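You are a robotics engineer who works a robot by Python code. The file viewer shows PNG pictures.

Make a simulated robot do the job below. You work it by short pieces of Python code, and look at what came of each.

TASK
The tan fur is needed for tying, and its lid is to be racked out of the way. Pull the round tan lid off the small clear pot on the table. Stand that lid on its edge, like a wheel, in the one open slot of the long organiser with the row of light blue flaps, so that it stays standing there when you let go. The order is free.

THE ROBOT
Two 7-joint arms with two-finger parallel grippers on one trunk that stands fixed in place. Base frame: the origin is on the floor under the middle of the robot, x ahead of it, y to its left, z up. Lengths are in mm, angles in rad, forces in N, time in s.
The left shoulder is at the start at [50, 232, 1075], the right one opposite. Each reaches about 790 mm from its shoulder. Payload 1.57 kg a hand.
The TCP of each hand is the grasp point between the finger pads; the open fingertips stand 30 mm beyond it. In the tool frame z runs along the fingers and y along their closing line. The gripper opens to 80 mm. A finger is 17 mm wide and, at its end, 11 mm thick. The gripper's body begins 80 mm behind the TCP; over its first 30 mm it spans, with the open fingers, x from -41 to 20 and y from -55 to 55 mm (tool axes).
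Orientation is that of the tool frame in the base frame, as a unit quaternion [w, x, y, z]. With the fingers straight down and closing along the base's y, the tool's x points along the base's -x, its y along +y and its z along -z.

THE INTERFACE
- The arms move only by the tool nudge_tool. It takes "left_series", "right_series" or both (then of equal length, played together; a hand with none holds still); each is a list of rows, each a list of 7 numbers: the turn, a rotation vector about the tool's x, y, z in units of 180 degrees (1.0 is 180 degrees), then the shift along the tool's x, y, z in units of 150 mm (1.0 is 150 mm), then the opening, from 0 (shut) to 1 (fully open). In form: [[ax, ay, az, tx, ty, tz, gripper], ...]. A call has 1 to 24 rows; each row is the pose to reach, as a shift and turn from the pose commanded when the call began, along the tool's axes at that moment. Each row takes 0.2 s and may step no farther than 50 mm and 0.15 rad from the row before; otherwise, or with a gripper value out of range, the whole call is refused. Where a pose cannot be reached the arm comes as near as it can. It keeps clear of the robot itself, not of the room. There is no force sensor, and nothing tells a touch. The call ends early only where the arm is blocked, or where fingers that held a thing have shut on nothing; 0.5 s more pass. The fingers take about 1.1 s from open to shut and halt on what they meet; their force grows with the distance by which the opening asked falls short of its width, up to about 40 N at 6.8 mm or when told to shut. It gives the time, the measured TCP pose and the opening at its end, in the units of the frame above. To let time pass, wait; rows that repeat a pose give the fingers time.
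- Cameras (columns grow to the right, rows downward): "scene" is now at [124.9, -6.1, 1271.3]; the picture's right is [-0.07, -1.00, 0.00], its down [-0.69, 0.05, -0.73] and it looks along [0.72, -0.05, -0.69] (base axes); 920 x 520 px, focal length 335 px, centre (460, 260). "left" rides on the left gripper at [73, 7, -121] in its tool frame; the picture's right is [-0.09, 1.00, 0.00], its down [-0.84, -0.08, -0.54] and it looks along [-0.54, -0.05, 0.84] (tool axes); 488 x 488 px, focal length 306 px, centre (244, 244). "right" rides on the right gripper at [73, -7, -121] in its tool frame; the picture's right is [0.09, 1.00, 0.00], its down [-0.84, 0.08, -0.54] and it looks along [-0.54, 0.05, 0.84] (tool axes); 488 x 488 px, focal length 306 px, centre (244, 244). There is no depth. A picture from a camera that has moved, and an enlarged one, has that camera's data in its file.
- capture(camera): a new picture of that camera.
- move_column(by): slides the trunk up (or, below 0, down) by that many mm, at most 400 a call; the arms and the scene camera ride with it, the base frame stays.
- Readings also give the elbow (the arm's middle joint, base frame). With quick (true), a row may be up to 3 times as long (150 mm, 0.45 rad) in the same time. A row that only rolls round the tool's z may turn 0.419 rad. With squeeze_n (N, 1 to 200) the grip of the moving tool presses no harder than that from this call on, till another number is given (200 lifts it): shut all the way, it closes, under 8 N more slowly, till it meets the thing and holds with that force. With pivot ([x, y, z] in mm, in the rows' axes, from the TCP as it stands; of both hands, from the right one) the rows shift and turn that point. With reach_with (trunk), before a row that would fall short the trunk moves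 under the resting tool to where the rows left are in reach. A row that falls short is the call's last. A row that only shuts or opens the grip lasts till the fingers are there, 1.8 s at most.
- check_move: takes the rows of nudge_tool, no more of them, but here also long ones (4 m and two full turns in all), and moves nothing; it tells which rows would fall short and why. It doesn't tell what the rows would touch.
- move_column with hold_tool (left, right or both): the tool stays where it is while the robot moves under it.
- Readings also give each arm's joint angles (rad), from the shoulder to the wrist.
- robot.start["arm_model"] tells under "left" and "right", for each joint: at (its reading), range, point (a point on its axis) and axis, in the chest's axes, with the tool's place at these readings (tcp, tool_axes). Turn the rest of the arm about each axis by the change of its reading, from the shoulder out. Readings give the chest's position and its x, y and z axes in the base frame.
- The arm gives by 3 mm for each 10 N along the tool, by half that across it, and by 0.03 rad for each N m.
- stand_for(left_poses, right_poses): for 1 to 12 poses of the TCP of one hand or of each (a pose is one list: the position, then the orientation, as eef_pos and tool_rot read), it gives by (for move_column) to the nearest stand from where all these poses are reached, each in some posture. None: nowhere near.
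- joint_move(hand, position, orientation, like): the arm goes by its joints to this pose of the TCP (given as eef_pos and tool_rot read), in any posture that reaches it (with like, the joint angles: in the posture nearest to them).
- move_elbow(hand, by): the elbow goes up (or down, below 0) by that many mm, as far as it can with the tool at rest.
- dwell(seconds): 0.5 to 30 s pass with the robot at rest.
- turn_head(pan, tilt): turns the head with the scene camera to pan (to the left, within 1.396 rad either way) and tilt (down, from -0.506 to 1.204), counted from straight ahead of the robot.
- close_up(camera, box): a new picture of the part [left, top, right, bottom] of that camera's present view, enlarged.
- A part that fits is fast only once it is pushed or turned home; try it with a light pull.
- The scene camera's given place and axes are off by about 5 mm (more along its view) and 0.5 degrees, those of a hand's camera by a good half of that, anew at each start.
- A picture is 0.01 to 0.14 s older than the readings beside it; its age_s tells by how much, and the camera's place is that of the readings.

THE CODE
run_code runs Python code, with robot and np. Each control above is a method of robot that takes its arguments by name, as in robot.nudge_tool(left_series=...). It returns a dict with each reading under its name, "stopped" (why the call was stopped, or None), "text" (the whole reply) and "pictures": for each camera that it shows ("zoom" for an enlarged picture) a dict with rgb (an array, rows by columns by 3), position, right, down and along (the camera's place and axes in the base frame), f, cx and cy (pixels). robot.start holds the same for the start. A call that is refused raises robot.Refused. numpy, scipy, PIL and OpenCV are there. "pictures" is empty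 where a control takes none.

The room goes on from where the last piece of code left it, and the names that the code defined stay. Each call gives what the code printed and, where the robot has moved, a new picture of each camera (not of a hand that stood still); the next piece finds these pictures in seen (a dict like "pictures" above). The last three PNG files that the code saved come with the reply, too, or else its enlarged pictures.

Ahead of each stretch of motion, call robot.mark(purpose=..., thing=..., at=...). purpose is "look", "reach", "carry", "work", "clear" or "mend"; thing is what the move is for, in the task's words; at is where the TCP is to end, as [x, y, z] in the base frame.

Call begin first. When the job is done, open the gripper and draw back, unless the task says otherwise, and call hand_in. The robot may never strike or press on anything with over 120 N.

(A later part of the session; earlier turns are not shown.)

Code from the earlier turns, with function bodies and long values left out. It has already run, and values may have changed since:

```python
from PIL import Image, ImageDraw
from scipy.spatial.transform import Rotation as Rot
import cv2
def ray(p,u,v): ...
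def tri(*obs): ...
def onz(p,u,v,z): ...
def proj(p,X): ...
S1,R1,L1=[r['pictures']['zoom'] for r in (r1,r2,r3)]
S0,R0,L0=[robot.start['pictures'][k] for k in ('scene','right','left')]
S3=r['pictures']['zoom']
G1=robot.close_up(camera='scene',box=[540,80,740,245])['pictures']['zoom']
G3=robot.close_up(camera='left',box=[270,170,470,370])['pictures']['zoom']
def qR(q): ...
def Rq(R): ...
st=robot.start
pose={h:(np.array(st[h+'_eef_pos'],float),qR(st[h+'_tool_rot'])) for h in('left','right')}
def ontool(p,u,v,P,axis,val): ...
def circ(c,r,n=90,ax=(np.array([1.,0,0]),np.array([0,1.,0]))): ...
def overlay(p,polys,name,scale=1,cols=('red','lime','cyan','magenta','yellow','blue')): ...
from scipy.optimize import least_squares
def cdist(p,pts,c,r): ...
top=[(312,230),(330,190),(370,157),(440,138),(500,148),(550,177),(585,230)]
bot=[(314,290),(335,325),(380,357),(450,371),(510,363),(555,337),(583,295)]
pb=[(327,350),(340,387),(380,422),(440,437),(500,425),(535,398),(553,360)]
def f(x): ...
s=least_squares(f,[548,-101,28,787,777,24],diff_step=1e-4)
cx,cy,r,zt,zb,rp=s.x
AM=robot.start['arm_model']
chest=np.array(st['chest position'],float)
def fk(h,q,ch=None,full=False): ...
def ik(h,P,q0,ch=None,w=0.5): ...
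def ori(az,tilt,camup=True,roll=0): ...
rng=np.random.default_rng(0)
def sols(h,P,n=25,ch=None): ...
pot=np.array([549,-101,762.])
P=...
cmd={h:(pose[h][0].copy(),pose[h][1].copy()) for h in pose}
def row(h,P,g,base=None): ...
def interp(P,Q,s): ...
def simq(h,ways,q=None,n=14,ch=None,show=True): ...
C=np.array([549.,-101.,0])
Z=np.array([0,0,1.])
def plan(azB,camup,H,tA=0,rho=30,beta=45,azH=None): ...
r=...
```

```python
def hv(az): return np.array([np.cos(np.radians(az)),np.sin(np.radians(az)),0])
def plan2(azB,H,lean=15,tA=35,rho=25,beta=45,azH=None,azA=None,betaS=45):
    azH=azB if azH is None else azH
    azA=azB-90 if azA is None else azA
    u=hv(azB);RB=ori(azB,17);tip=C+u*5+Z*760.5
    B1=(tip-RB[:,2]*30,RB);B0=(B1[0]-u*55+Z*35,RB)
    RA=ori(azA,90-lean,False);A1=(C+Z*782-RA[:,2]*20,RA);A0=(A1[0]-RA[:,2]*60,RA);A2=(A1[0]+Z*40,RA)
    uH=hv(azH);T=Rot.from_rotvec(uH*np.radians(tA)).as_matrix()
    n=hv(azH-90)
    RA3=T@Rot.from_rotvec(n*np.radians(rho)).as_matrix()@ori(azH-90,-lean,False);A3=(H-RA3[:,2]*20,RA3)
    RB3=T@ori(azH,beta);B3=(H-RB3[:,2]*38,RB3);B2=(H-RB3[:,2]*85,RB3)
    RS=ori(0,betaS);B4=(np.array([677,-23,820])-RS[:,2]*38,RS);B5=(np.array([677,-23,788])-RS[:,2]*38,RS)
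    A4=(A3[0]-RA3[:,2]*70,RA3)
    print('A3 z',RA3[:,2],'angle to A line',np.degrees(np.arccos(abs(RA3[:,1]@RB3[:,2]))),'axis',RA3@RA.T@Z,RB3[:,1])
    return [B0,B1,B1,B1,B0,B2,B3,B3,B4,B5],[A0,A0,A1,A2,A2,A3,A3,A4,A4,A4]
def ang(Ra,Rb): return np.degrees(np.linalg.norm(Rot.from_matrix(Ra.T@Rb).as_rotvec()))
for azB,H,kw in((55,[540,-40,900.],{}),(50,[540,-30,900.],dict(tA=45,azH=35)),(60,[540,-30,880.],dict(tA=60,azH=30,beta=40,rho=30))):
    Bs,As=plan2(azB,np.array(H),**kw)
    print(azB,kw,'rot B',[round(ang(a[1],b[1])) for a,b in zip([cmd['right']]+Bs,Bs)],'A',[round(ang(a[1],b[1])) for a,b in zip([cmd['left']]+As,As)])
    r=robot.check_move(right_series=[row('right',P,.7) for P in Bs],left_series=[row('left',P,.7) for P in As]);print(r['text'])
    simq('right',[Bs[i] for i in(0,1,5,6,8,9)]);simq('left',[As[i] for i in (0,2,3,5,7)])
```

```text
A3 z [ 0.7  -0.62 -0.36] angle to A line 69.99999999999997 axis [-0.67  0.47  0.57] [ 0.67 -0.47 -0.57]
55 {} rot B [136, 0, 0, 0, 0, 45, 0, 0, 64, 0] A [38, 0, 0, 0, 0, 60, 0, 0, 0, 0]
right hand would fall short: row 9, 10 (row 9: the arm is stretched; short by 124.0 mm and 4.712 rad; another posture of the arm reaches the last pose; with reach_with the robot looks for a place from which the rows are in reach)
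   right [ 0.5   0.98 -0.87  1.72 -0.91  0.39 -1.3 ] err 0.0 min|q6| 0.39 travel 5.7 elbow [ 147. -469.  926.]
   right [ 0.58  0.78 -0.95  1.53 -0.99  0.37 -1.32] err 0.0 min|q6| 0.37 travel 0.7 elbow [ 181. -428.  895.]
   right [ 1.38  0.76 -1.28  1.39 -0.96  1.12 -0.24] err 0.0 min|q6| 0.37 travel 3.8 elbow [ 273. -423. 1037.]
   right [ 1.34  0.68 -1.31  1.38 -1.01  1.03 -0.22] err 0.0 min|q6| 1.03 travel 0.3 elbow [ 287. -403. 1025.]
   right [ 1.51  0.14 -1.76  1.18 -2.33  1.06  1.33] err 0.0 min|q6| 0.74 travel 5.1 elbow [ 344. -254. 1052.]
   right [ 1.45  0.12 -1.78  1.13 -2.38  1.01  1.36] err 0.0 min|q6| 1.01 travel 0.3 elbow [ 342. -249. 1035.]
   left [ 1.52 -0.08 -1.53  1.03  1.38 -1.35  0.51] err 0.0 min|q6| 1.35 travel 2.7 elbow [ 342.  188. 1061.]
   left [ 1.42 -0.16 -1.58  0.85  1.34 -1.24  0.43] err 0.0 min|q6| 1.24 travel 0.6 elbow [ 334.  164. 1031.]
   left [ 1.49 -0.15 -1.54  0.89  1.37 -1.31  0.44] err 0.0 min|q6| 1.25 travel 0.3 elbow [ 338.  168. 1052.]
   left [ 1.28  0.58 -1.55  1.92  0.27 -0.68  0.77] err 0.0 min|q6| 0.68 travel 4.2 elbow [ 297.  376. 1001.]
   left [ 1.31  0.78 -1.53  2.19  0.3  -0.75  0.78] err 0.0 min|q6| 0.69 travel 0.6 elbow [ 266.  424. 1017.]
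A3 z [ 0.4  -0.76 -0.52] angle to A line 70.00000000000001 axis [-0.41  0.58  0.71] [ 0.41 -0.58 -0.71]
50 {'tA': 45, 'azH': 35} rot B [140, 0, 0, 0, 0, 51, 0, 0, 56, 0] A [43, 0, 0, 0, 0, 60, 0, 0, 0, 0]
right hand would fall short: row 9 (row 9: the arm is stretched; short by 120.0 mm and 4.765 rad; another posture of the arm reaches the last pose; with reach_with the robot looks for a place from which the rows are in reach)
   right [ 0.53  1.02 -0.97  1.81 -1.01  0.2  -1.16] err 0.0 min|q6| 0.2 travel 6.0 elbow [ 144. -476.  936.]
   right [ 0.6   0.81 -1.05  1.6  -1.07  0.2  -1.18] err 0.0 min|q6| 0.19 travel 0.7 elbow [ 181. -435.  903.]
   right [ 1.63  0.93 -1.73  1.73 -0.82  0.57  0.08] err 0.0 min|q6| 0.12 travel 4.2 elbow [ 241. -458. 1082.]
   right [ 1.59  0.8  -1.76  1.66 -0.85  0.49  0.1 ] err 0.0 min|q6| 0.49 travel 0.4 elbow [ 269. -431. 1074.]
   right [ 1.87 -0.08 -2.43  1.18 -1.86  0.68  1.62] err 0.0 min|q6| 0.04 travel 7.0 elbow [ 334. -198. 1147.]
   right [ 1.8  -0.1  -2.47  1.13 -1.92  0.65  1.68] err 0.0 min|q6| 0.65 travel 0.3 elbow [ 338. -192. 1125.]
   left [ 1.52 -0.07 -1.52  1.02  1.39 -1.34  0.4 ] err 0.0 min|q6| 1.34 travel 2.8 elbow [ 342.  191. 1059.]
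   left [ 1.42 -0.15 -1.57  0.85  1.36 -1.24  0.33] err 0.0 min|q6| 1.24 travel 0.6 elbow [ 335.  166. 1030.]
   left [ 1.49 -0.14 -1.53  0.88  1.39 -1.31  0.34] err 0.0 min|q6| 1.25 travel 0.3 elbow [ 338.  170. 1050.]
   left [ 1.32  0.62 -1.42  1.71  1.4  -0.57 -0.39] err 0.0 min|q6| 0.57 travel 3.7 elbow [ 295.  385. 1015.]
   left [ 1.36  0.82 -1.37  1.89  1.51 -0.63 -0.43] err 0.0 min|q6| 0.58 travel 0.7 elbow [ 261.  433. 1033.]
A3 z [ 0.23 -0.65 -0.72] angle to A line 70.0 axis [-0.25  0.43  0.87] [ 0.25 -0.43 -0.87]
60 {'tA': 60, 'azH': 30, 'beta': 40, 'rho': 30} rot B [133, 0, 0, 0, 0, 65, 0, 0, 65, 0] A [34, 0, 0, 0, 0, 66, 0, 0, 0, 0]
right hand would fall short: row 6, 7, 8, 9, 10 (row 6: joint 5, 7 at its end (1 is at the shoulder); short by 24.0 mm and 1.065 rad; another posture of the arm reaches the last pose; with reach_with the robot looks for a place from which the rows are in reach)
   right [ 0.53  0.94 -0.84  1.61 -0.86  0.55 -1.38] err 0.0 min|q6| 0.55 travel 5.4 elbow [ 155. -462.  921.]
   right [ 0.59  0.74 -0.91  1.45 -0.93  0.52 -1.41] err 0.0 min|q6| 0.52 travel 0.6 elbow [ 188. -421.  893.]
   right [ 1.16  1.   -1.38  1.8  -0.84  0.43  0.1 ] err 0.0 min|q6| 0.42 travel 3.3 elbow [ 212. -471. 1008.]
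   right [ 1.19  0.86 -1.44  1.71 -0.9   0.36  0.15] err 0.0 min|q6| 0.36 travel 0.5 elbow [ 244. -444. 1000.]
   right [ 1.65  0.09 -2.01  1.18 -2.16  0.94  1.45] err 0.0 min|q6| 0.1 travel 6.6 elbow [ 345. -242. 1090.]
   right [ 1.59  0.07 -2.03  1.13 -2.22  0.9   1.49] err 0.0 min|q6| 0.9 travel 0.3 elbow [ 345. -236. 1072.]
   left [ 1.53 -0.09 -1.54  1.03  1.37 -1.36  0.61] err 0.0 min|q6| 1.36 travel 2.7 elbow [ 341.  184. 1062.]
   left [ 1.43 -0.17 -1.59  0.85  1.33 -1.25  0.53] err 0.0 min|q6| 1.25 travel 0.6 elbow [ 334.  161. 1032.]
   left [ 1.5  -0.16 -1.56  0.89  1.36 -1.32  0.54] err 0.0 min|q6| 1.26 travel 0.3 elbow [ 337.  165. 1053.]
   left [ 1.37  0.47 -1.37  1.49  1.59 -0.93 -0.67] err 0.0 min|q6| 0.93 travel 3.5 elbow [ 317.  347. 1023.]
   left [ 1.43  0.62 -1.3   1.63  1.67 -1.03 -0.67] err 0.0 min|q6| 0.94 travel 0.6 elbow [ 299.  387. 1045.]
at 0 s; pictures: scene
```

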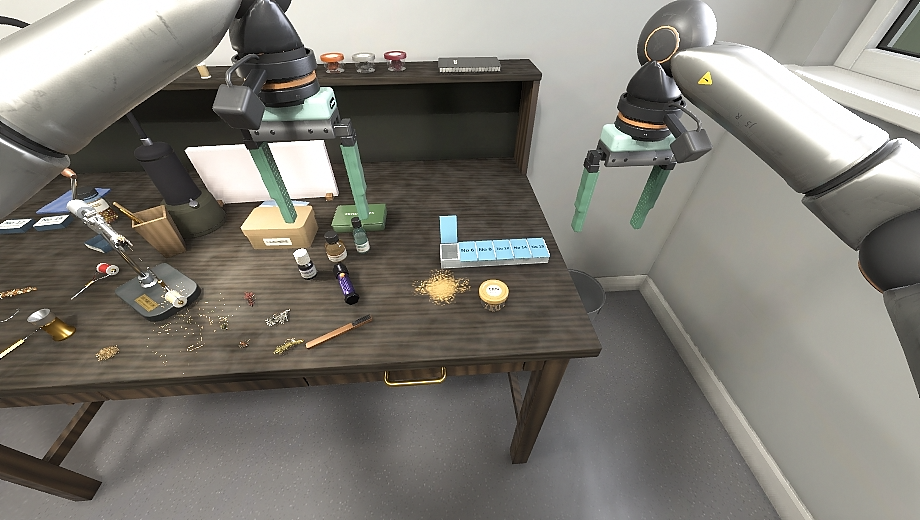

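```python
for azB,H,kw in((60,[560,-50,880.],dict(tA=35,beta=60,rho=15,betaS=55,azH=50)),(60,[560,-50,880.],dict(tA=30,beta=60,rho=20,betaS=55,azH=30)),(60,[570,-60,880.],dict(tA=35,beta=65,rho=15,betaS=55,azH=35,azA=-40))):
    Bs,As=plan2(azB,np.array(H),**kw)
    print(azB,kw,'rot B',[round(ang(a[1],b[1])) for a,b in zip([cmd['right']]+Bs,Bs)],'A',[round(ang(a[1],b[1])) for a,b in zip([cmd['left']]+As,As)])
    r=robot.check_move(right_series=[row('right',P,.7) for P in Bs],left_series=[row('left',P,.7) for P in As]);print(r['text'])
    simq('right',[Bs[i] for i in(0,1,5,6,8,9)]);simq('left',[As[i] for i in (0,2,3,5,7)])
print([onz(S0,u,v,750.5) for u,v in [(600,348),(500,357),(400,364),(522,175)]])
```

```text
A3 z [ 0.67 -0.65 -0.35] angle to A line 74.99999999999999 axis [-0.63  0.53  0.57] [ 0.63 -0.53 -0.57]
60 {'tA': 35, 'beta': 60, 'rho': 15, 'betaS': 55, 'azH': 50} rot B [133, 0, 0, 0, 0, 53, 0, 0, 62, 0] A [34, 0, 0, 0, 0, 60, 0, 0, 0, 0]
right hand would fall short: row 9 (row 9: the arm is stretched; short by 111.0 mm and 5.027 rad; another posture of the arm reaches the last pose; with reach_with the robot looks for a place from which the rows are in reach)
   right [ 0.53  0.94 -0.84  1.61 -0.86  0.55 -1.38] err 0.0 min|q6| 0.55 travel 5.4 elbow [ 155. -462.  921.]
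   right [ 0.59  0.74 -0.91  1.45 -0.93  0.52 -1.41] err 0.0 min|q6| 0.52 travel 0.6 elbow [ 188. -421.  893.]
   right [ 1.48  0.52 -1.31  1.   -1.03  1.41 -0.26] err 0.0 min|q6| 0.52 travel 4.6 elbow [ 314. -363. 1055.]
   right [ 1.42  0.47 -1.34  1.02 -1.05  1.32 -0.25] err 0.0 min|q6| 1.32 travel 0.3 elbow [ 319. -350. 1039.]
   right [ 1.59  0.06 -1.81  0.98 -1.97  1.04  1.1 ] err 0.0 min|q6| 0.95 travel 4.2 elbow [ 345. -231. 1074.]
   right [ 1.53  0.04 -1.84  0.94 -2.    0.99  1.12] err 0.0 min|q6| 0.99 travel 0.2 elbow [ 345. -226. 1057.]
   left [ 1.53 -0.09 -1.54  1.03  1.37 -1.36  0.61] err 0.0 min|q6| 1.36 travel 2.7 elbow [ 341.  184. 1062.]
   left [ 1.43 -0.17 -1.59  0.85  1.33 -1.25  0.53] err 0.0 min|q6| 1.25 travel 0.6 elbow [ 334.  161. 1032.]
   left [ 1.5  -0.16 -1.56  0.89  1.36 -1.32  0.54] err 0.0 min|q6| 1.26 travel 0.3 elbow [ 337.  165. 1053.]
   left [ 1.21  0.53 -1.51  1.78  0.28 -0.56  0.83] err 0.0 min|q6| 0.56 travel 4.2 elbow [297. 364. 983.]
   left [ 1.22  0.75 -1.5   2.06  0.3  -0.63  0.85] err 0.0 min|q6| 0.56 travel 0.6 elbow [267. 416. 997.]
A3 z [ 0.4  -0.87 -0.27] angle to A line 79.99999999999999 axis [-0.43  0.75  0.5 ] [ 0.43 -0.75 -0.5 ]
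60 {'tA': 30, 'beta': 60, 'rho': 20, 'betaS': 55, 'azH': 30} rot B [133, 0, 0, 0, 0, 54, 0, 0, 43, 0] A [34, 0, 0, 0, 0, 77, 0, 0, 0, 0]
right hand would fall short: row 9 (row 9: the arm is stretched; short by 105.0 mm and 4.73 rad; another posture of the arm reaches the last pose; with reach_with the robot looks for a place from which the rows are in reach)
   right [ 0.53  0.94 -0.84  1.61 -0.86  0.55 -1.38] err 0.0 min|q6| 0.55 travel 5.4 elbow [ 155. -462.  921.]
   right [ 0.59  0.74 -0.91  1.45 -0.93  0.52 -1.41] err 0.0 min|q6| 0.52 travel 0.6 elbow [ 188. -421.  893.]
   right [ 1.52  0.74 -1.41  1.52 -1.27  1.05  0.32] err 0.0 min|q6| 0.43 travel 5.1 elbow [ 280. -418. 1066.]
   right [ 1.47  0.65 -1.45  1.47 -1.32  0.98  0.33] err 0.0 min|q6| 0.98 travel 0.4 elbow [ 295. -397. 1052.]
   right [ 1.57  0.06 -1.79  0.98 -1.99  1.05  1.1 ] err 0.0 min|q6| 0.93 travel 3.2 elbow [ 345. -231. 1071.]
   right [ 1.52  0.04 -1.81  0.94 -2.03  1.    1.12] err 0.0 min|q6| 1.0 travel 0.2 elbow [ 345. -227. 1054.]
   left [ 1.53 -0.09 -1.54  1.03  1.37 -1.36  0.61] err 0.0 min|q6| 1.36 travel 2.7 elbow [ 341.  184. 1062.]
   left [ 1.43 -0.17 -1.59  0.85  1.33 -1.25  0.53] err 0.0 min|q6| 1.25 travel 0.6 elbow [ 334.  161. 1032.]
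   left [ 1.5  -0.16 -1.56  0.89  1.36 -1.32  0.54] err 0.0 min|q6| 1.26 travel 0.3 elbow [ 337.  165. 1053.]
   left [ 1.07  0.55 -1.29  1.54  1.81 -0.33 -1.  ] err 0.0 min|q6| 0.21 travel 6.5 elbow [282. 368. 955.]
   left [ 1.03  0.77 -1.23  1.73  1.88 -0.38 -1.03] err 0.0 min|q6| 0.34 travel 0.7 elbow [246. 423. 965.]
A3 z [ 0.48 -0.8  -0.35] angle to A line 80.00000000000001 axis [-0.47  0.67  0.57] [ 0.47 -0.67 -0.57]
60 {'tA': 35, 'beta': 65, 'rho': 15, 'betaS': 55, 'azH': 35, 'azA': -40} rot B [133, 0, 0, 0, 0, 57, 0, 0, 52, 0] A [43, 0, 0, 0, 0, 62, 0, 0, 0, 0]
right hand would fall short: row 9 (row 9: the arm is stretched; short by 108.0 mm and 5.079 rad; another posture of the arm reaches the last pose; with reach_with the robot looks for a place from which the rows are in reach)
   right [ 0.53  0.94 -0.84  1.61 -0.86  0.55 -1.38] err 0.0 min|q6| 0.55 travel 5.4 elbow [ 155. -462.  921.]
   right [ 0.59  0.74 -0.91  1.45 -0.93  0.52 -1.41] err 0.0 min|q6| 0.52 travel 0.6 elbow [ 188. -421.  893.]
   right [ 1.51  0.61 -1.36  1.16 -1.08  1.29  0.02] err 0.0 min|q6| 0.5 travel 4.9 elbow [ 303. -385. 1062.]
   right [ 1.45  0.54 -1.39  1.15 -1.11  1.2   0.03] err 0.0 min|q6| 1.2 travel 0.3 elbow [ 311. -368. 1047.]
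   right [ 1.6   0.06 -1.83  0.98 -1.95  1.03  1.11] err 0.0 min|q6| 0.96 travel 3.7 elbow [ 345. -230. 1077.]
   right [ 1.54  0.04 -1.86  0.94 -1.99  0.98  1.13] err 0.0 min|q6| 0.98 travel 0.2 elbow [ 345. -225. 1059.]
   left [ 1.52 -0.07 -1.52  1.02  1.39 -1.34  0.4 ] err 0.0 min|q6| 1.34 travel 2.8 elbow [ 342.  191. 1059.]
   left [ 1.42 -0.15 -1.57  0.85  1.36 -1.24  0.33] err 0.0 min|q6| 1.24 travel 0.6 elbow [ 335.  166. 1030.]
   left [ 1.49 -0.14 -1.53  0.88  1.39 -1.31  0.34] err 0.0 min|q6| 1.25 travel 0.3 elbow [ 338.  170. 1050.]
   left [ 1.31  0.53 -1.58  1.57  1.2  -0.22 -0.08] err 0.0 min|q6| 0.22 travel 3.8 elbow [ 306.  362. 1005.]
   left [ 1.34  0.76 -1.58  1.81  1.23 -0.24 -0.08] err 0.0 min|q6| 0.22 travel 0.6 elbow [ 272.  419. 1023.]
[array([ 430.28, -276.93,  750.5 ]), array([425.39, -97.29, 750.5 ]), array([424.45,  74.91, 750.5 ]), array([1043.47, -264.9 ,  750.5 ])]
at 0 s; pictures: scene
```

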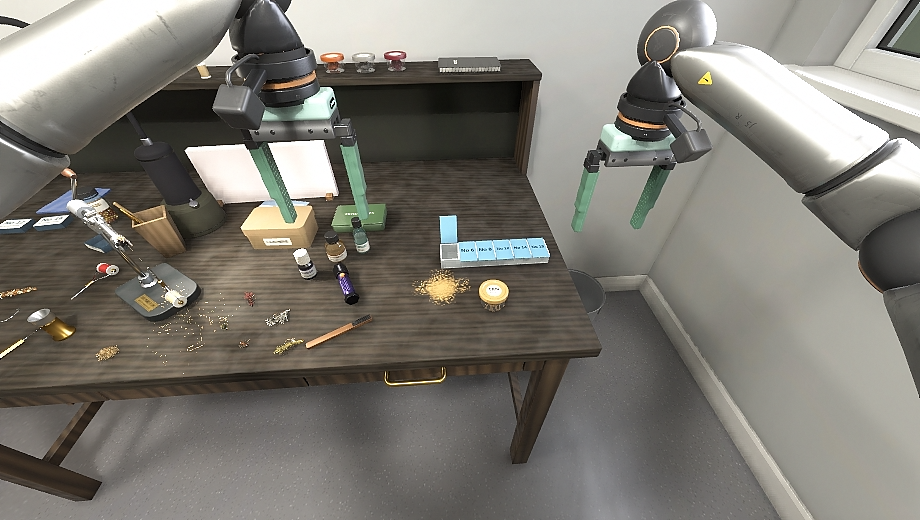

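```python
def rows(h,Ps,gs):
    gs=[gs]*len(Ps) if np.isscalar(gs) else gs
    out=[];prev=np.zeros(3)
    for P,g in zip(Ps,gs):
        r=np.array(row(h,P,g));v=r[:3];n=np.linalg.norm(v)
        if n>1e-6:
            v2=v*(n-2)/n
            if np.linalg.norm(v2-prev)<np.linalg.norm(v-prev): r[:3]=v2
        prev=r[:3].copy();out.append([float(x) for x in r])
    return out
for azB,H,kw in((55,[550,-50,880.],dict(tA=35,beta=55,rho=20,betaS=50,azH=50)),(60,[560,-50,880.],dict(tA=45,beta=50,rho=25,betaS=50,azH=45)),(55,[540,-40,900.],{})):
    Bs,As=plan2(azB,np.array(H),**kw)
    print(azB,kw,'rot B',[round(ang(a[1],b[1])) for a,b in zip([cmd['right']]+Bs,Bs)],'A',[round(ang(a[1],b[1])) for a,b in zip([cmd['left']]+As,As)])
    r=robot.check_move(right_series=rows('right',Bs,.7),left_series=rows('left',As,.7));print(r['text'])
    simq('right',[Bs[i] for i in(0,1,5,6,8,9)]);simq('left',[As[i] for i in (0,2,3,5,7)])
```

```text
A3 z [ 0.66 -0.67 -0.35] angle to A line 75.0 axis [-0.63  0.53  0.57] [ 0.63 -0.53 -0.57]
55 {'tA': 35, 'beta': 55, 'rho': 20, 'betaS': 50, 'azH': 50} rot B [136, 0, 0, 0, 0, 50, 0, 0, 62, 0] A [38, 0, 0, 0, 0, 60, 0, 0, 0, 0]
every row is in reach
   right [ 0.5   0.98 -0.87  1.72 -0.91  0.39 -1.3 ] err 0.0 min|q6| 0.39 travel 5.7 elbow [ 147. -469.  926.]
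   right [ 0.58  0.78 -0.95  1.53 -0.99  0.37 -1.32] err 0.0 min|q6| 0.37 travel 0.7 elbow [ 181. -428.  895.]
   right [ 1.45  0.66 -1.34  1.22 -0.99  1.26 -0.21] err 0.0 min|q6| 0.37 travel 4.3 elbow [ 294. -397. 1048.]
   right [ 1.4   0.59 -1.36  1.22 -1.03  1.17 -0.2 ] err 0.0 min|q6| 1.17 travel 0.3 elbow [ 303. -380. 1034.]
   right [ 1.58  0.1  -1.83  1.09 -2.12  1.02  1.24] err 0.0 min|q6| 0.84 travel 4.6 elbow [ 345. -242. 1071.]
   right [ 1.52  0.08 -1.86  1.05 -2.16  0.97  1.27] err 0.0 min|q6| 0.97 travel 0.3 elbow [ 345. -237. 1054.]
   left [ 1.52 -0.08 -1.53  1.03  1.38 -1.35  0.51] err 0.0 min|q6| 1.35 travel 2.7 elbow [ 342.  188. 1061.]
   left [ 1.42 -0.16 -1.58  0.85  1.34 -1.24  0.43] err 0.0 min|q6| 1.24 travel 0.6 elbow [ 334.  164. 1031.]
   left [ 1.49 -0.15 -1.54  0.89  1.37 -1.31  0.44] err 0.0 min|q6| 1.25 travel 0.3 elbow [ 338.  168. 1052.]
   left [ 1.2   0.55 -1.5   1.82  0.31 -0.55  0.72] err 0.0 min|q6| 0.55 travel 4.2 elbow [294. 368. 981.]
   left [ 1.21  0.77 -1.49  2.09  0.33 -0.62  0.74] err 0.0 min|q6| 0.56 travel 0.6 elbow [263. 421. 997.]
A3 z [ 0.52 -0.68 -0.52] angle to A line 75.0 axis [-0.5   0.5   0.71] [ 0.5  -0.5  -0.71]
60 {'tA': 45, 'beta': 50, 'rho': 25, 'betaS': 50, 'azH': 45} rot B [133, 0, 0, 0, 0, 54, 0, 0, 63, 0] A [34, 0, 0, 0, 0, 60, 0, 0, 0, 0]
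every row is in reach
   right [ 0.53  0.94 -0.84  1.61 -0.86  0.55 -1.38] err 0.0 min|q6| 0.55 travel 5.4 elbow [ 155. -462.  921.]
   right [ 0.59  0.74 -0.91  1.45 -0.93  0.52 -1.41] err 0.0 min|q6| 0.52 travel 0.6 elbow [ 188. -421.  893.]
   right [ 1.32  0.72 -1.25  1.25 -0.91  1.15 -0.17] err 0.0 min|q6| 0.52 travel 3.7 elbow [ 278. -413. 1022.]
   right [ 1.29  0.63 -1.28  1.23 -0.95  1.06 -0.16] err 0.0 min|q6| 1.06 travel 0.3 elbow [ 290. -392. 1010.]
   right [ 1.58  0.1  -1.83  1.09 -2.12  1.02  1.24] err 0.0 min|q6| 0.77 travel 4.9 elbow [ 345. -243. 1071.]
   right [ 1.52  0.08 -1.86  1.05 -2.16  0.97  1.27] err 0.0 min|q6| 0.97 travel 0.3 elbow [ 345. -237. 1054.]
   left [ 1.53 -0.09 -1.54  1.03  1.37 -1.36  0.61] err 0.0 min|q6| 1.36 travel 2.7 elbow [ 341.  184. 1062.]
   left [ 1.43 -0.17 -1.59  0.85  1.33 -1.25  0.53] err 0.0 min|q6| 1.25 travel 0.6 elbow [ 334.  161. 1032.]
   left [ 1.5  -0.16 -1.56  0.89  1.36 -1.32  0.54] err 0.0 min|q6| 1.26 travel 0.3 elbow [ 337.  165. 1053.]
   left [ 1.4   0.52 -1.6   1.68  0.94 -0.51  0.2 ] err 0.0 min|q6| 0.51 travel 3.2 elbow [ 312.  360. 1030.]
   left [ 1.47  0.73 -1.58  1.93  1.   -0.57  0.21] err 0.0 min|q6| 0.51 travel 0.7 elbow [ 282.  412. 1051.]
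A3 z [ 0.7  -0.62 -0.36] angle to A line 69.99999999999997 axis [-0.67  0.47  0.57] [ 0.67 -0.47 -0.57]
55 {} rot B [136, 0, 0, 0, 0, 45, 0, 0, 64, 0] A [38, 0, 0, 0, 0, 60, 0, 0, 0, 0]
every row is in reach
   right [ 0.5   0.98 -0.87  1.72 -0.91  0.39 -1.3 ] err 0.0 min|q6| 0.39 travel 5.7 elbow [ 147. -469.  926.]
   right [ 0.58  0.78 -0.95  1.53 -0.99  0.37 -1.32] err 0.0 min|q6| 0.37 travel 0.7 elbow [ 181. -428.  895.]
   right [ 1.38  0.76 -1.28  1.39 -0.96  1.12 -0.24] err 0.0 min|q6| 0.37 travel 3.8 elbow [ 273. -423. 1037.]
   right [ 1.34  0.68 -1.31  1.38 -1.01  1.03 -0.22] err 0.0 min|q6| 1.03 travel 0.3 elbow [ 287. -403. 1025.]
   right [ 1.51  0.14 -1.76  1.18 -2.33  1.06  1.33] err 0.0 min|q6| 0.74 travel 5.1 elbow [ 344. -254. 1052.]
   right [ 1.45  0.12 -1.78  1.13 -2.38  1.01  1.36] err 0.0 min|q6| 1.01 travel 0.3 elbow [ 342. -249. 1035.]
   left [ 1.52 -0.08 -1.53  1.03  1.38 -1.35  0.51] err 0.0 min|q6| 1.35 travel 2.7 elbow [ 342.  188. 1061.]
   left [ 1.42 -0.16 -1.58  0.85  1.34 -1.24  0.43] err 0.0 min|q6| 1.24 travel 0.6 elbow [ 334.  164. 1031.]
   left [ 1.49 -0.15 -1.54  0.89  1.37 -1.31  0.44] err 0.0 min|q6| 1.25 travel 0.3 elbow [ 338.  168. 1052.]
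   left [ 1.28  0.58 -1.55  1.92  0.27 -0.68  0.77] err 0.0 min|q6| 0.68 travel 4.2 elbow [ 297.  376. 1001.]
   left [ 1.31  0.78 -1.53  2.19  0.3  -0.75  0.78] err 0.0 min|q6| 0.69 travel 0.6 elbow [ 266.  424. 1017.]
at 0 s; pictures: scene
```

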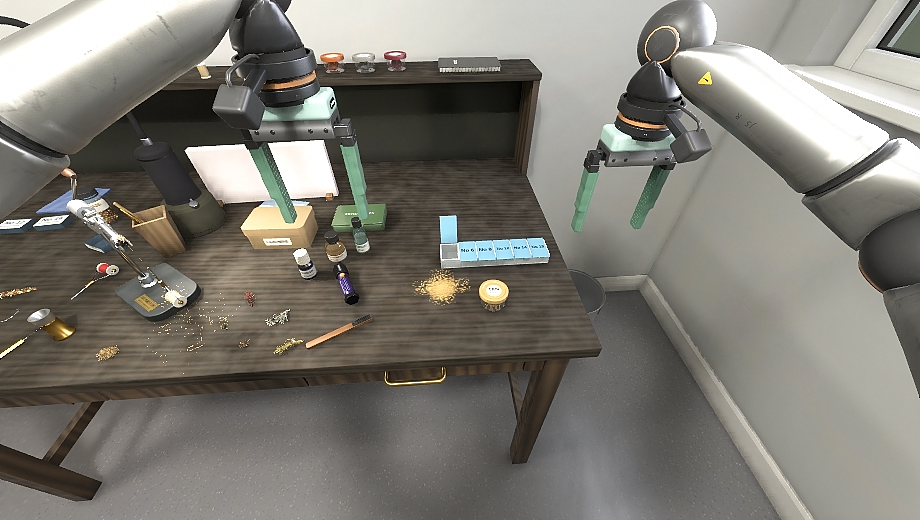

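```python
def hires(cam,k=4,box=None):
    base=robot.capture(camera=cam)['pictures'][cam]
    Hh,Ww=base['rgb'].shape[:2]
    box=[0,0,Ww,Hh] if box is None else box
    tw,th=Ww/k,Hh/k
    out=dict(base);out['f']=base['f']*k;out['cx']=(base['cx']-box[0])*k;out['cy']=(base['cy']-box[1])*k
    W2,H2=int((box[2]-box[0])*k),int((box[3]-box[1])*k)
    img=np.zeros((H2,W2,3),np.uint8)
    for x in np.arange(box[0],box[2],tw):
        for y in np.arange(box[1],box[3],th):
            x0=min(x,Ww-tw);y0=min(y,Hh-th)
            p=robot.close_up(camera=cam,box=[int(x0),int(y0),int(x0+tw),int(y0+th)])['pictures']['zoom']
            s=out['f']/p['f'];s=1.0 if abs(s-1)<1e-3 else s
            M=np.array([[s,0,round(out['cx']-s*p['cx'])],[0,s,round(out['cy']-s*p['cy'])]],float)
            w=cv2.warpAffine(p['rgb'].astype(np.uint8),M,(W2,H2));m=cv2.warpAffine(np.ones(p['rgb'].shape[:2],np.uint8),M,(W2,H2),flags=cv2.INTER_NEAREST)
            img[m>0]=w[m>0]
    out['rgb']=img;return out
V={}
V['R0']=hires('right',4,[0,0,488,366]);V['L0']=hires('left',4,[0,0,488,366]);V['S0']=hires('scene',4,[230,130,690,390])
for k in V: Image.fromarray(V[k]['rgb']).save(k+'.png')
print([onz(S0,u,v,0) for u,v in [(642,292),(790,515)]])
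```

```text
[array([1167.81, -997.85,    0.  ]), array([  260.31, -1029.04,     0.  ])]
at 0 s; pictures: R0.png, L0.png, S0.png
```

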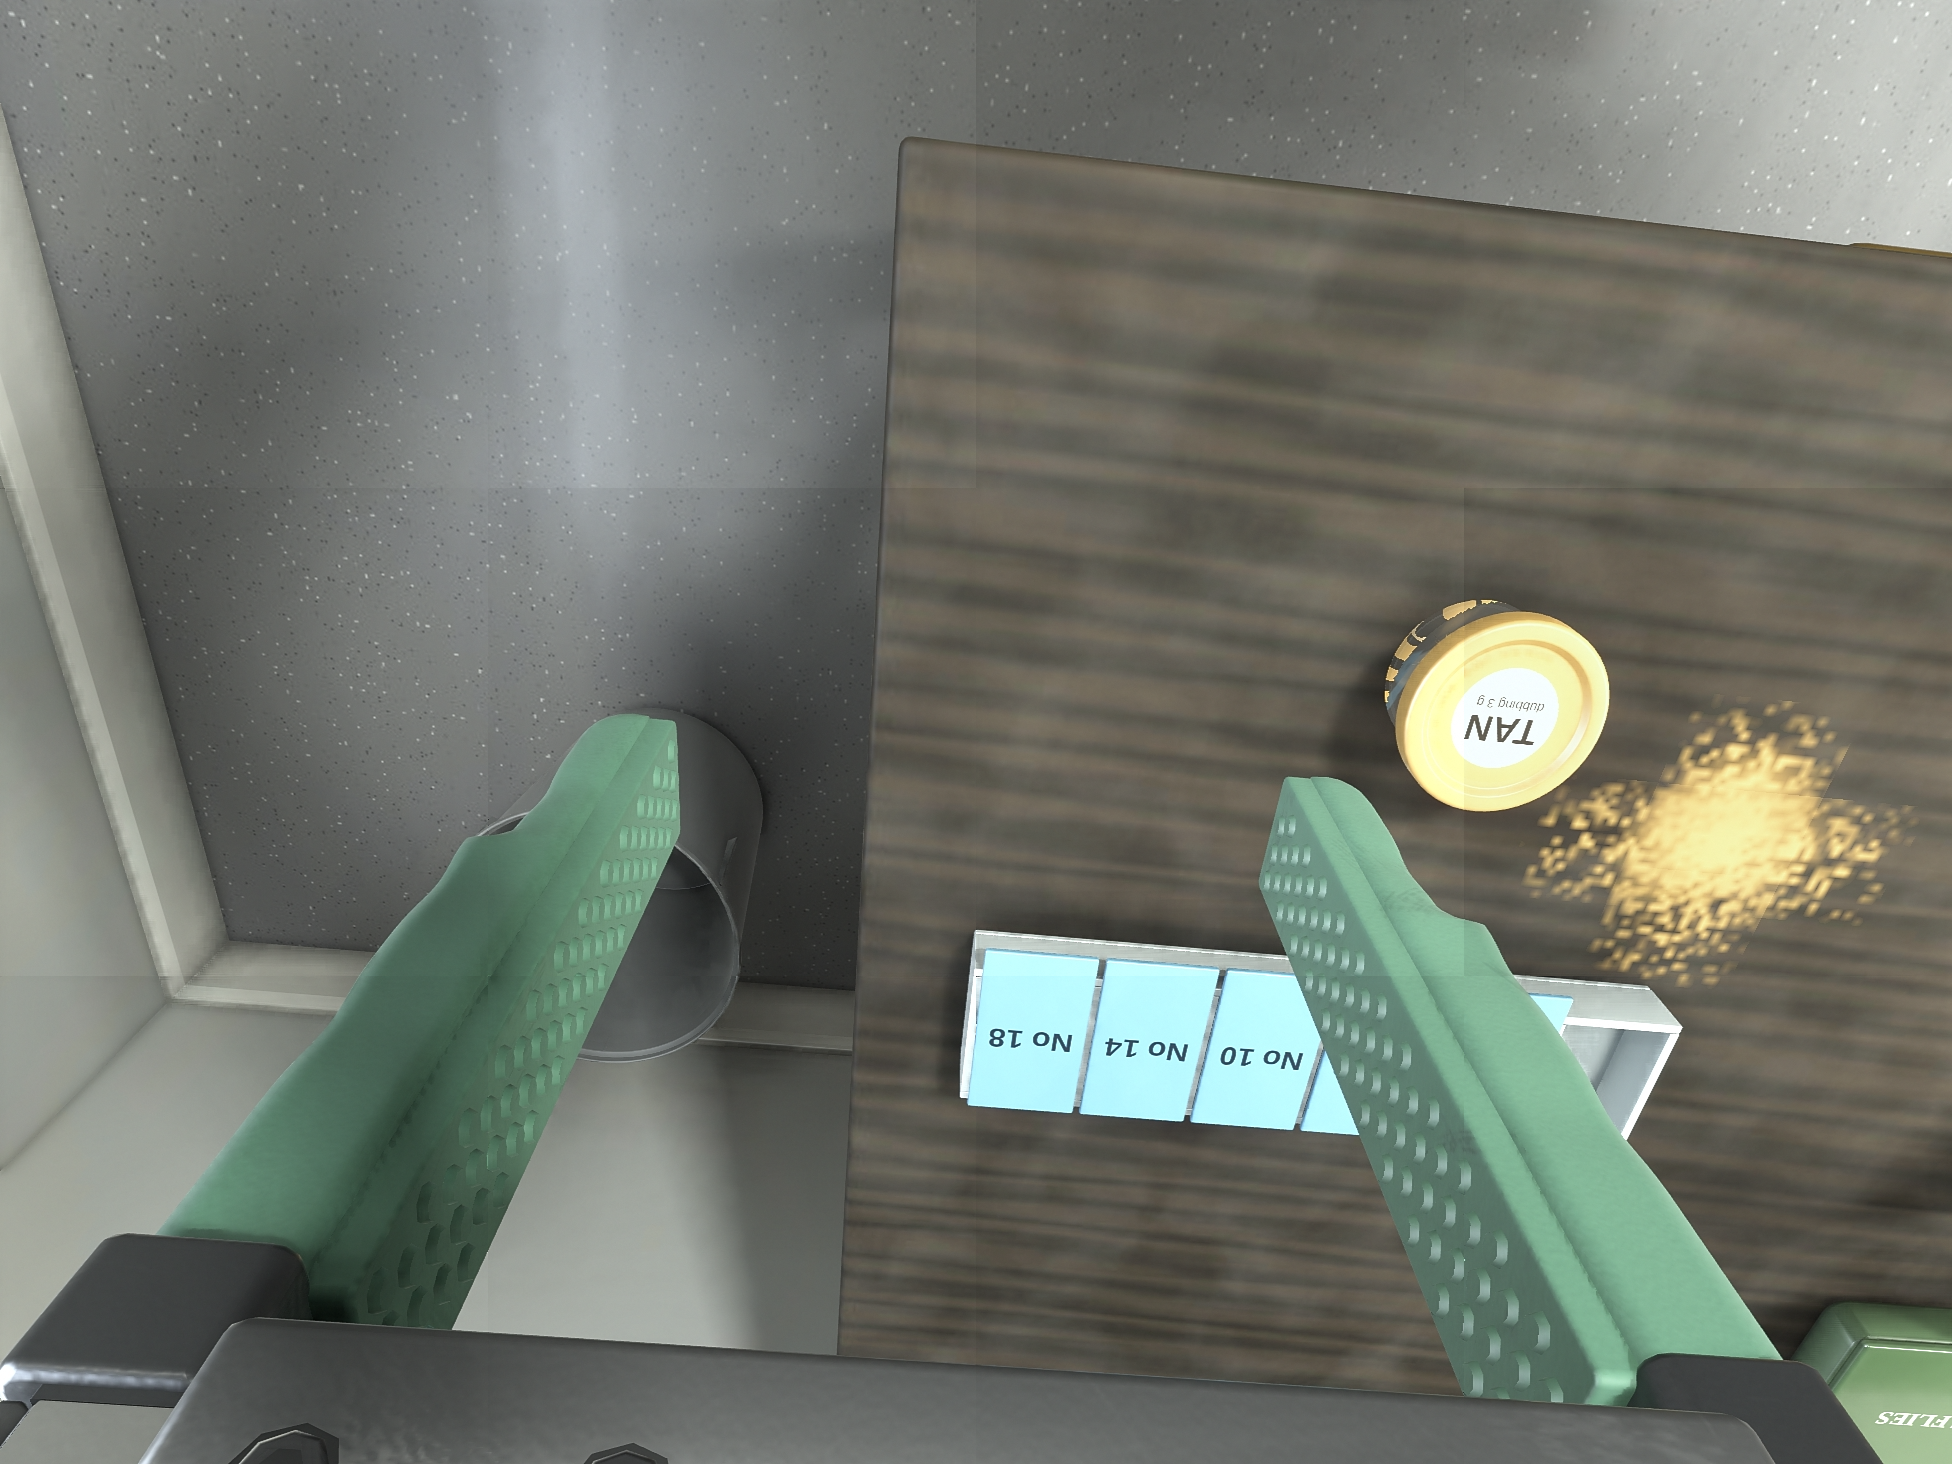

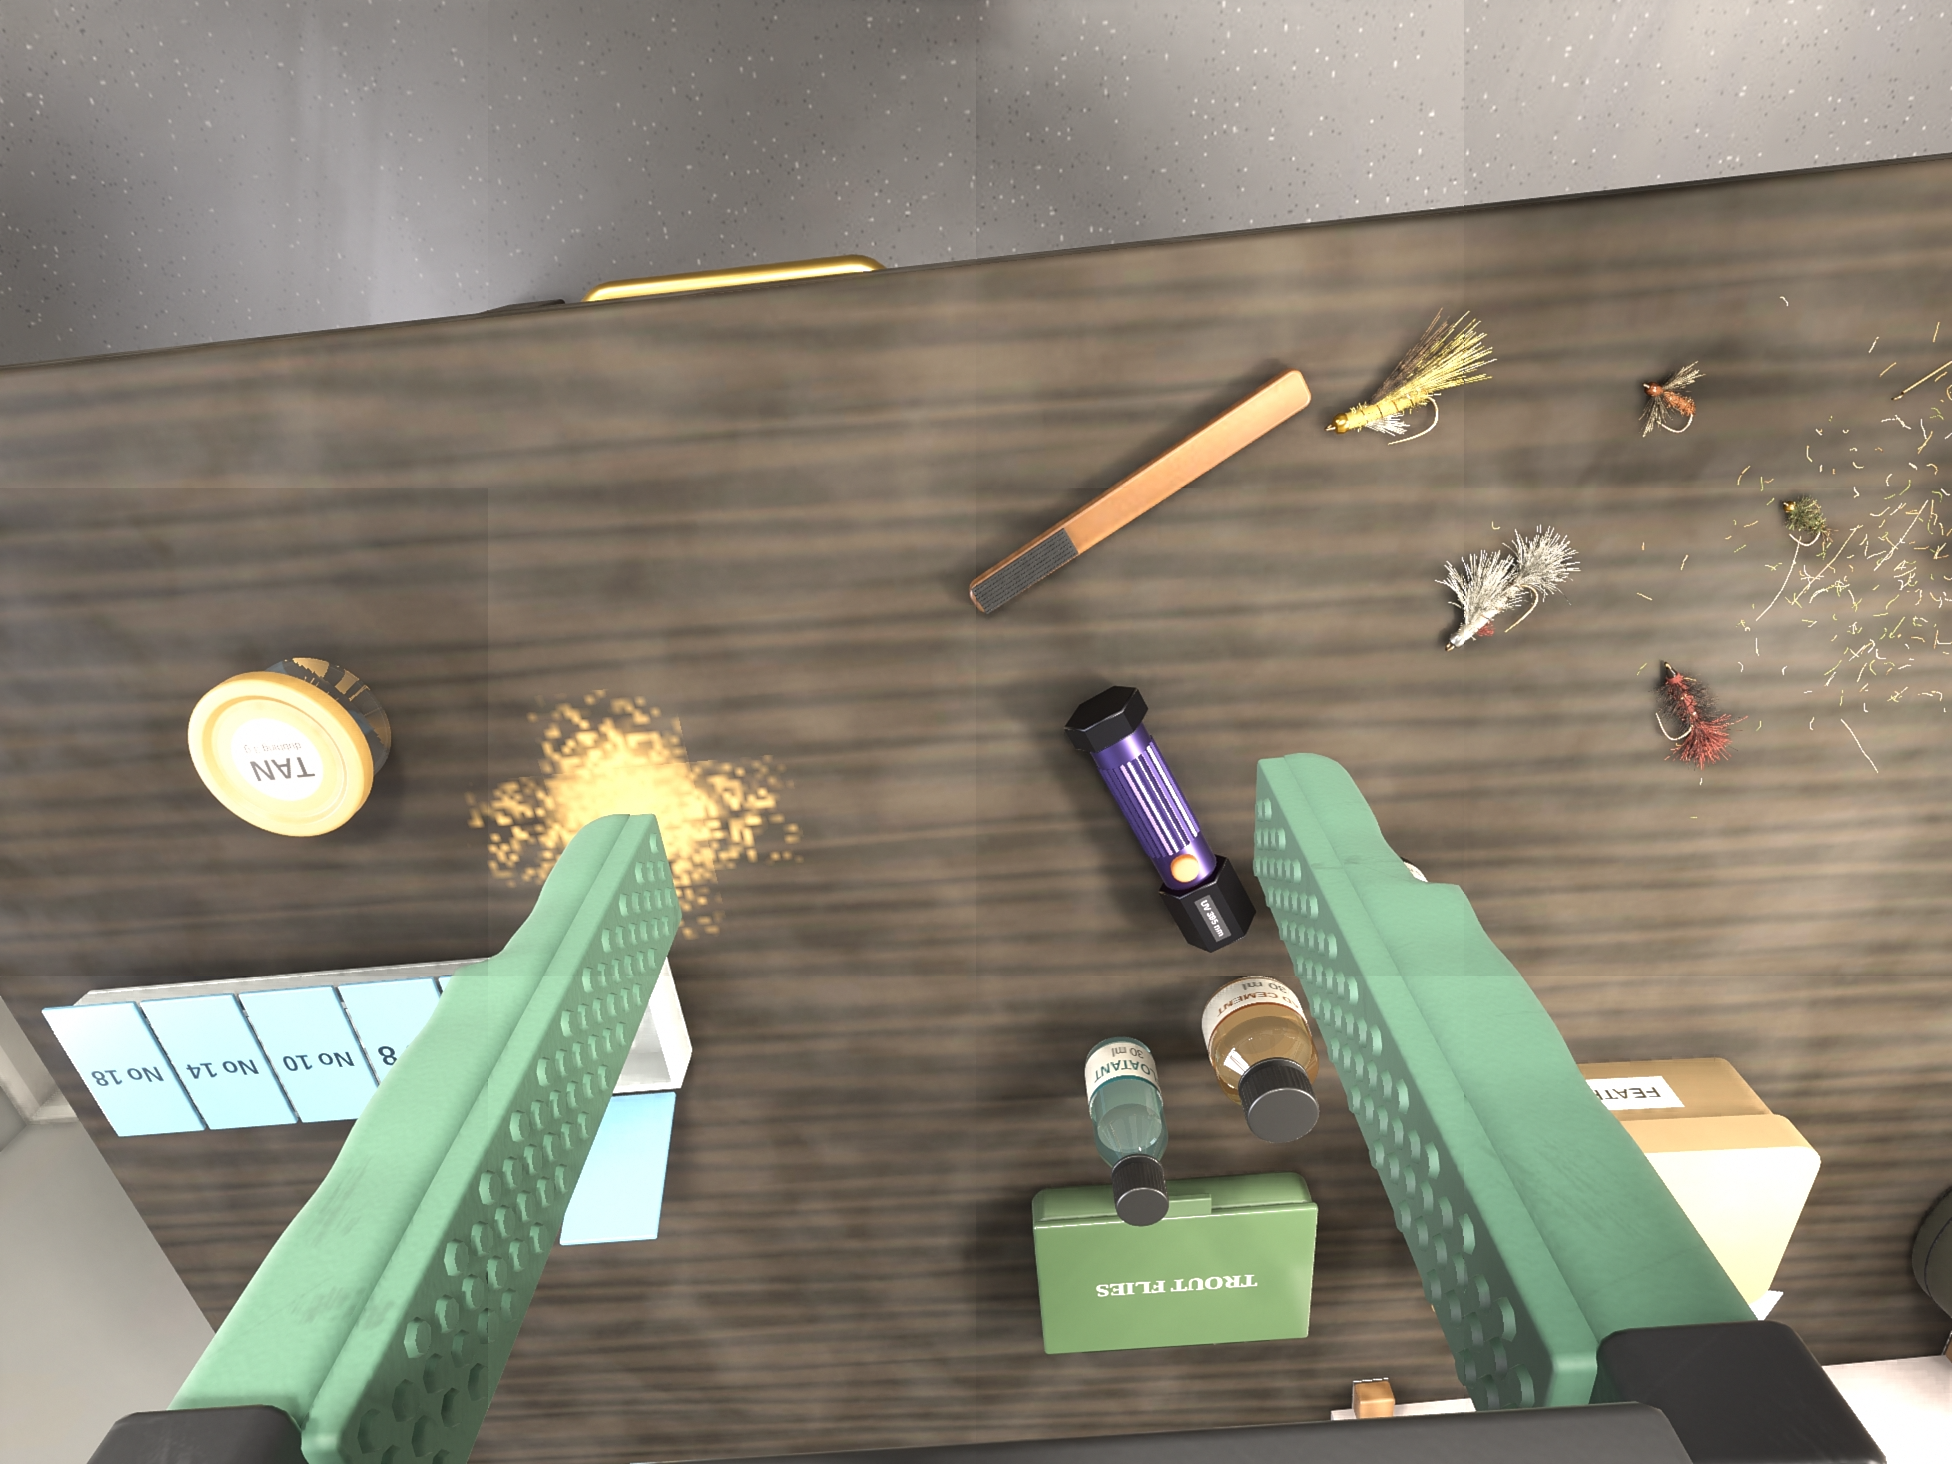

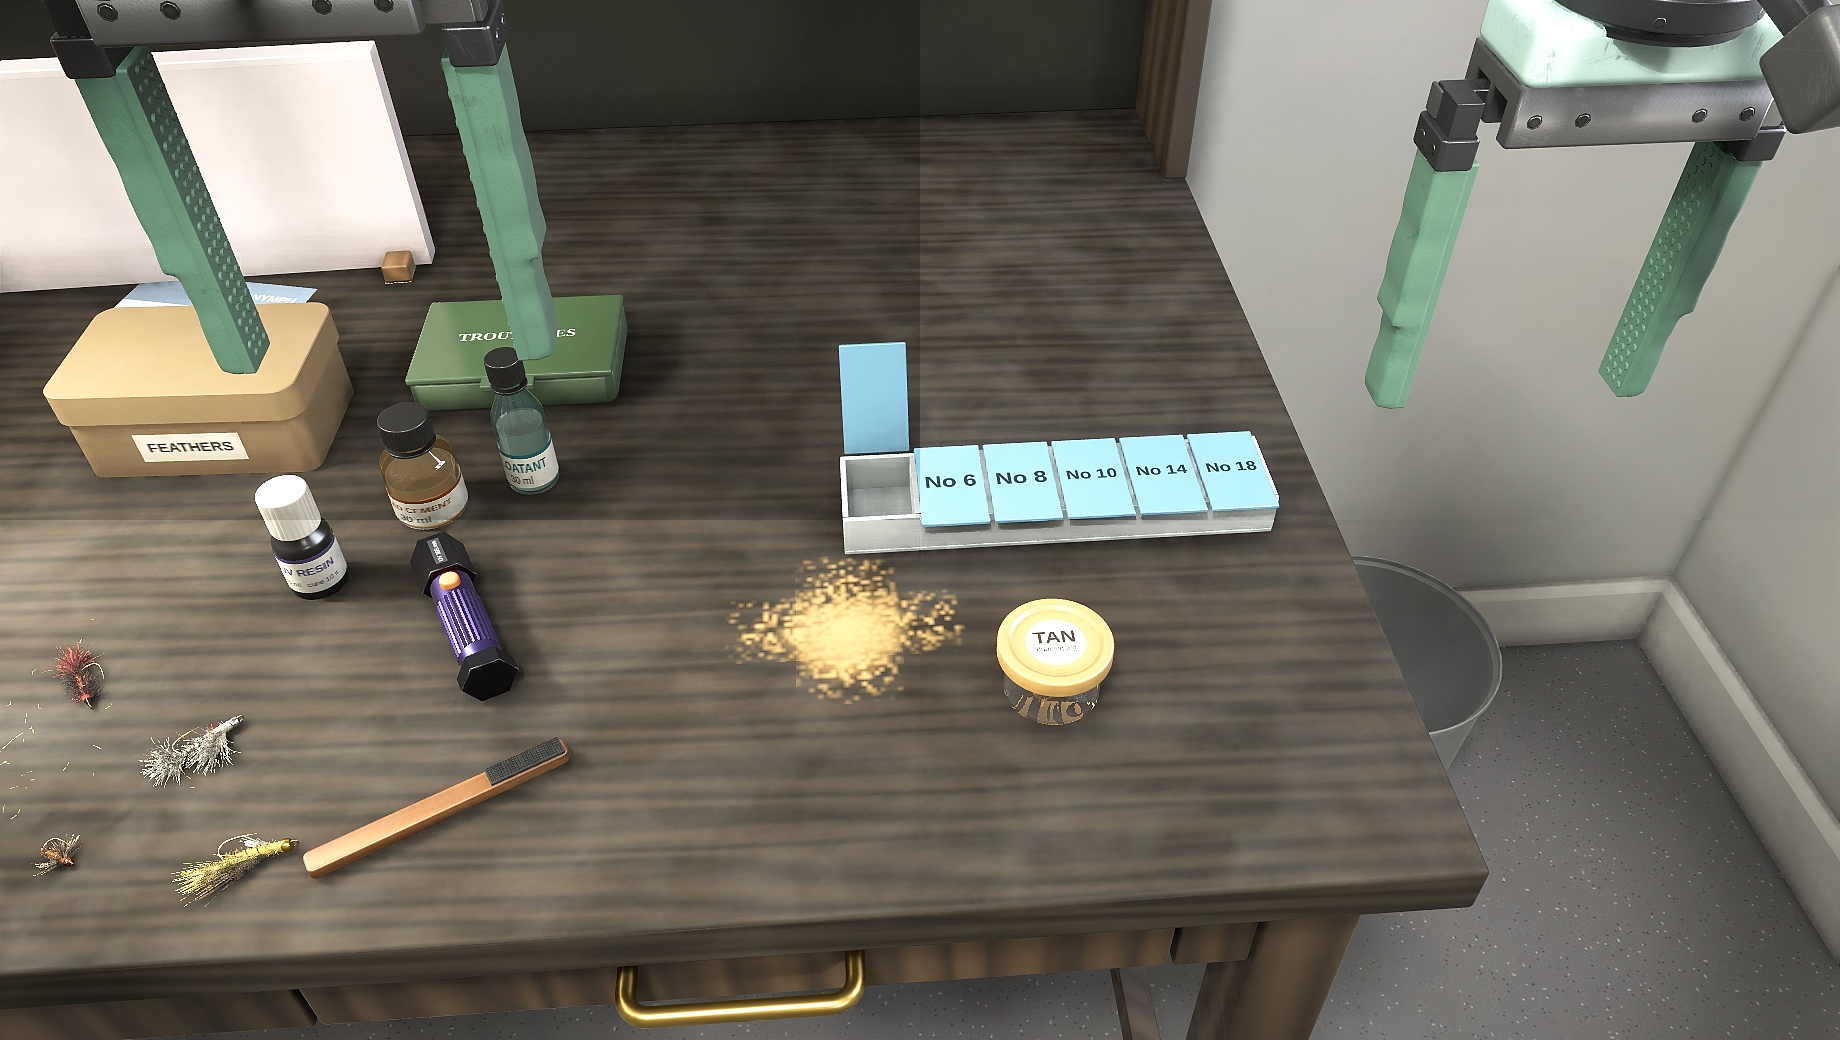

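```python
grip={'left':1.0,'right':1.0};last=robot.start
def ease(n,ramp=3):
    w=np.array([min(1,(i+1)/(ramp+.5),(n-i)/(ramp+.5)) for i in range(n)]);return np.cumsum(w)/w.sum()
def line(h,Q,n,ramp=3,P=None):
    P=cmd[h] if P is None else P
    return [interp(P,Q,s) for s in ease(n,ramp)]
def bez(Ps,s):
    Ps=list(Ps)
    while len(Ps)>1: Ps=[interp(a,b,s) for a,b in zip(Ps,Ps[1:])]
    return Ps[0]
def go(check=False,extra={},**kw):
    global last
    a={h+'_series':rows(h,*v) for h,v in kw.items()}
    if check:
        t=robot.check_move(**a)['text'];print(t);return 'every row' in t
    r=robot.nudge_tool(**a,**extra);last=r
    print(r['text'])
    for h,(Ps,gs) in kw.items():
        m=(np.array(r[h+'_eef_pos'],float),qR(r[h+'_tool_rot']))
        cmd[h]=Ps[-1] if r['stopped'] is None else m
        grip[h]=gs if np.isscalar(gs) else gs[-1]
        print(h,'err',m[0]-Ps[-1][0],np.degrees(Rot.from_matrix(m[1]@Ps[-1][1].T).as_rotvec()))
    for h in pose: pose[h]=(np.array(r[h+'_eef_pos'],float),qR(r[h+'_tool_rot']))
    return r
for k,h in (('R0','right'),('L0','left')): V[k]['pose']=pose[h]
pose0=dict(pose)
Bs,As=plan2(58,np.array([555,-50,880.]),tA=40,beta=52,rho=23,betaS=50,azH=48)
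mv=dict(right=(line('right',Bs[0],20),1.0),left=(line('left',As[0],20),1.0))
if go(check=True,**mv):
    robot.mark(purpose='reach',thing='small clear pot',at=[float(x) for x in Bs[1][0]])
    go(**mv)
```

```text
A3 z [ 0.6  -0.67 -0.44] angle to A line 75.0 axis [-0.57  0.51  0.64] [ 0.57 -0.51 -0.64]
every row is in reach
t: 4.5
left_eef_pos: [531.9, -89.1, 859.6]
left_tool_rot: [0.125, 0.275, 0.953, -0.033]
left_finger_gap: 80.1
left_joint angles: [1.553, -0.093, -1.593, 1.018, 1.424, -1.326, 0.569]
left_elbow: [342.8, 183.7, 1071.0]
right_eef_pos: [506.4, -169.0, 803.0]
right_tool_rot: [-0.288, 0.703, 0.391, 0.52]
right_finger_gap: 80.1
right_joint angles: [0.607, 0.997, -0.986, 1.649, -0.719, 0.443, -1.471]
right_elbow: [157.3, -469.9, 938.5]
left joints allow a turn about the tool's z of: [3.491, -2.443]
right joints allow a turn about the tool's z of: [5.76, -1.745]
trunk travel left (down, up): [-244.0, 199.0]
chest position: [0.2, -1.1, 1074.4]
chest axes: [[1.0, 0.0, -0.0001], [0.0, 1.0, 0.0], [0.0001, 0.0, 1.0]]
head pan, tilt: [-0.072, 0.757]
right err [-0.9  -1.27 -1.27] [-0.12 -0.04  0.09]
left err [0.46 0.93 0.33] [ 0.36 -0.05 -0.15]
at 4 s; pictures: scene, right, left
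```

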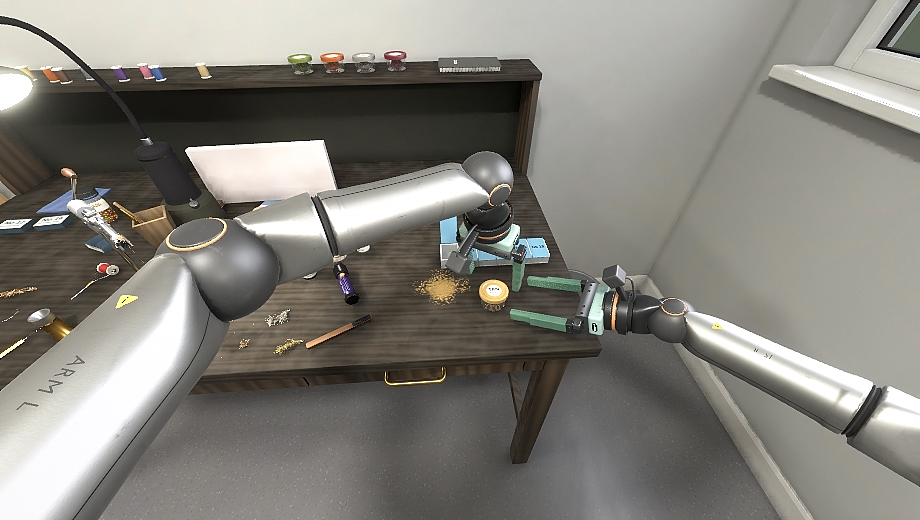

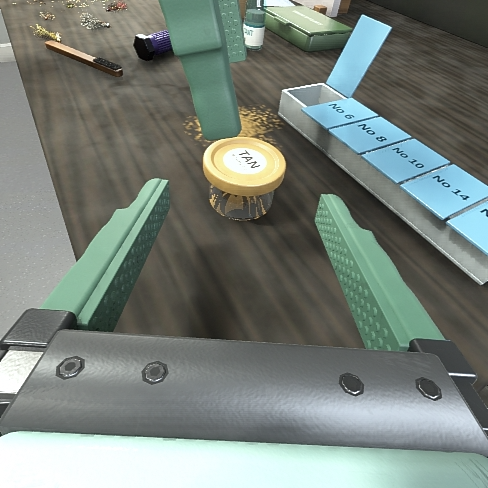

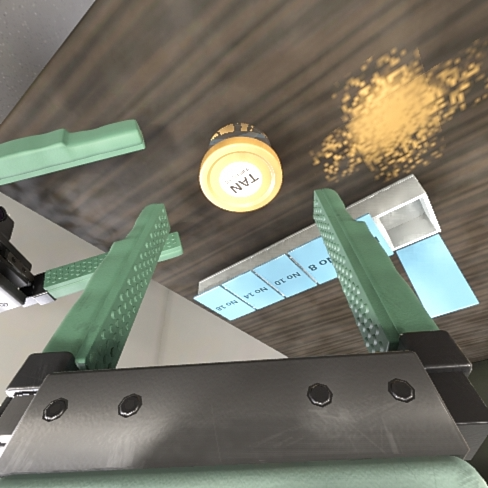

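```python
V['R1']=hires('right',4,[0,0,488,366]);V['L1']=hires('left',4,[0,0,488,366]);V['S1']=hires('scene',4,[400,200,660,350])
V['R1']['pose']=pose['right'];V['L1']['pose']=pose['left'];pose1=dict(pose)
for k in ('R1','L1','S1'): Image.fromarray(V[k]['rgb']).save(k+'.png')
for k in ('R0','R1','L0','L1'):
    p=V[k];t,R=p['pose'];print(k,R.T@(p['position']-t),np.round(R.T@p['along'],4).tolist(),np.round(R.T@p['right'],4).tolist())
print({a:b for a,b in V['S1'].items() if a!='rgb'})
```

```text
R0 [  72.    -7.  -121.2] [-0.5401, 0.0502, 0.8401] [0.0922, 0.9958, -0.0002]
R1 [  74.64   -6.1  -120.43] [-0.5396, 0.049, 0.8406] [0.0922, 0.9958, 0.0011]
L0 [  71.59    6.74 -121.5 ] [-0.541, -0.0499, 0.8396] [-0.092, 0.9957, -0.0001]
L1 [  72.2     6.59 -120.8 ] [-0.5403, -0.0515, 0.8399] [-0.0931, 0.9957, 0.0011]
{'position': array([ 124.9,   -6.1, 1271.3]), 'right': array([-0.07, -1.  ,  0.  ]), 'down': array([-0.69,  0.05, -0.73]), 'along': array([ 0.72, -0.05, -0.69]), 'f': 1338.4, 'cx': 240.0, 'cy': 240.0, 'age_s': 0.086}
at 4 s; pictures: R1.png, L1.png, S1.png
```

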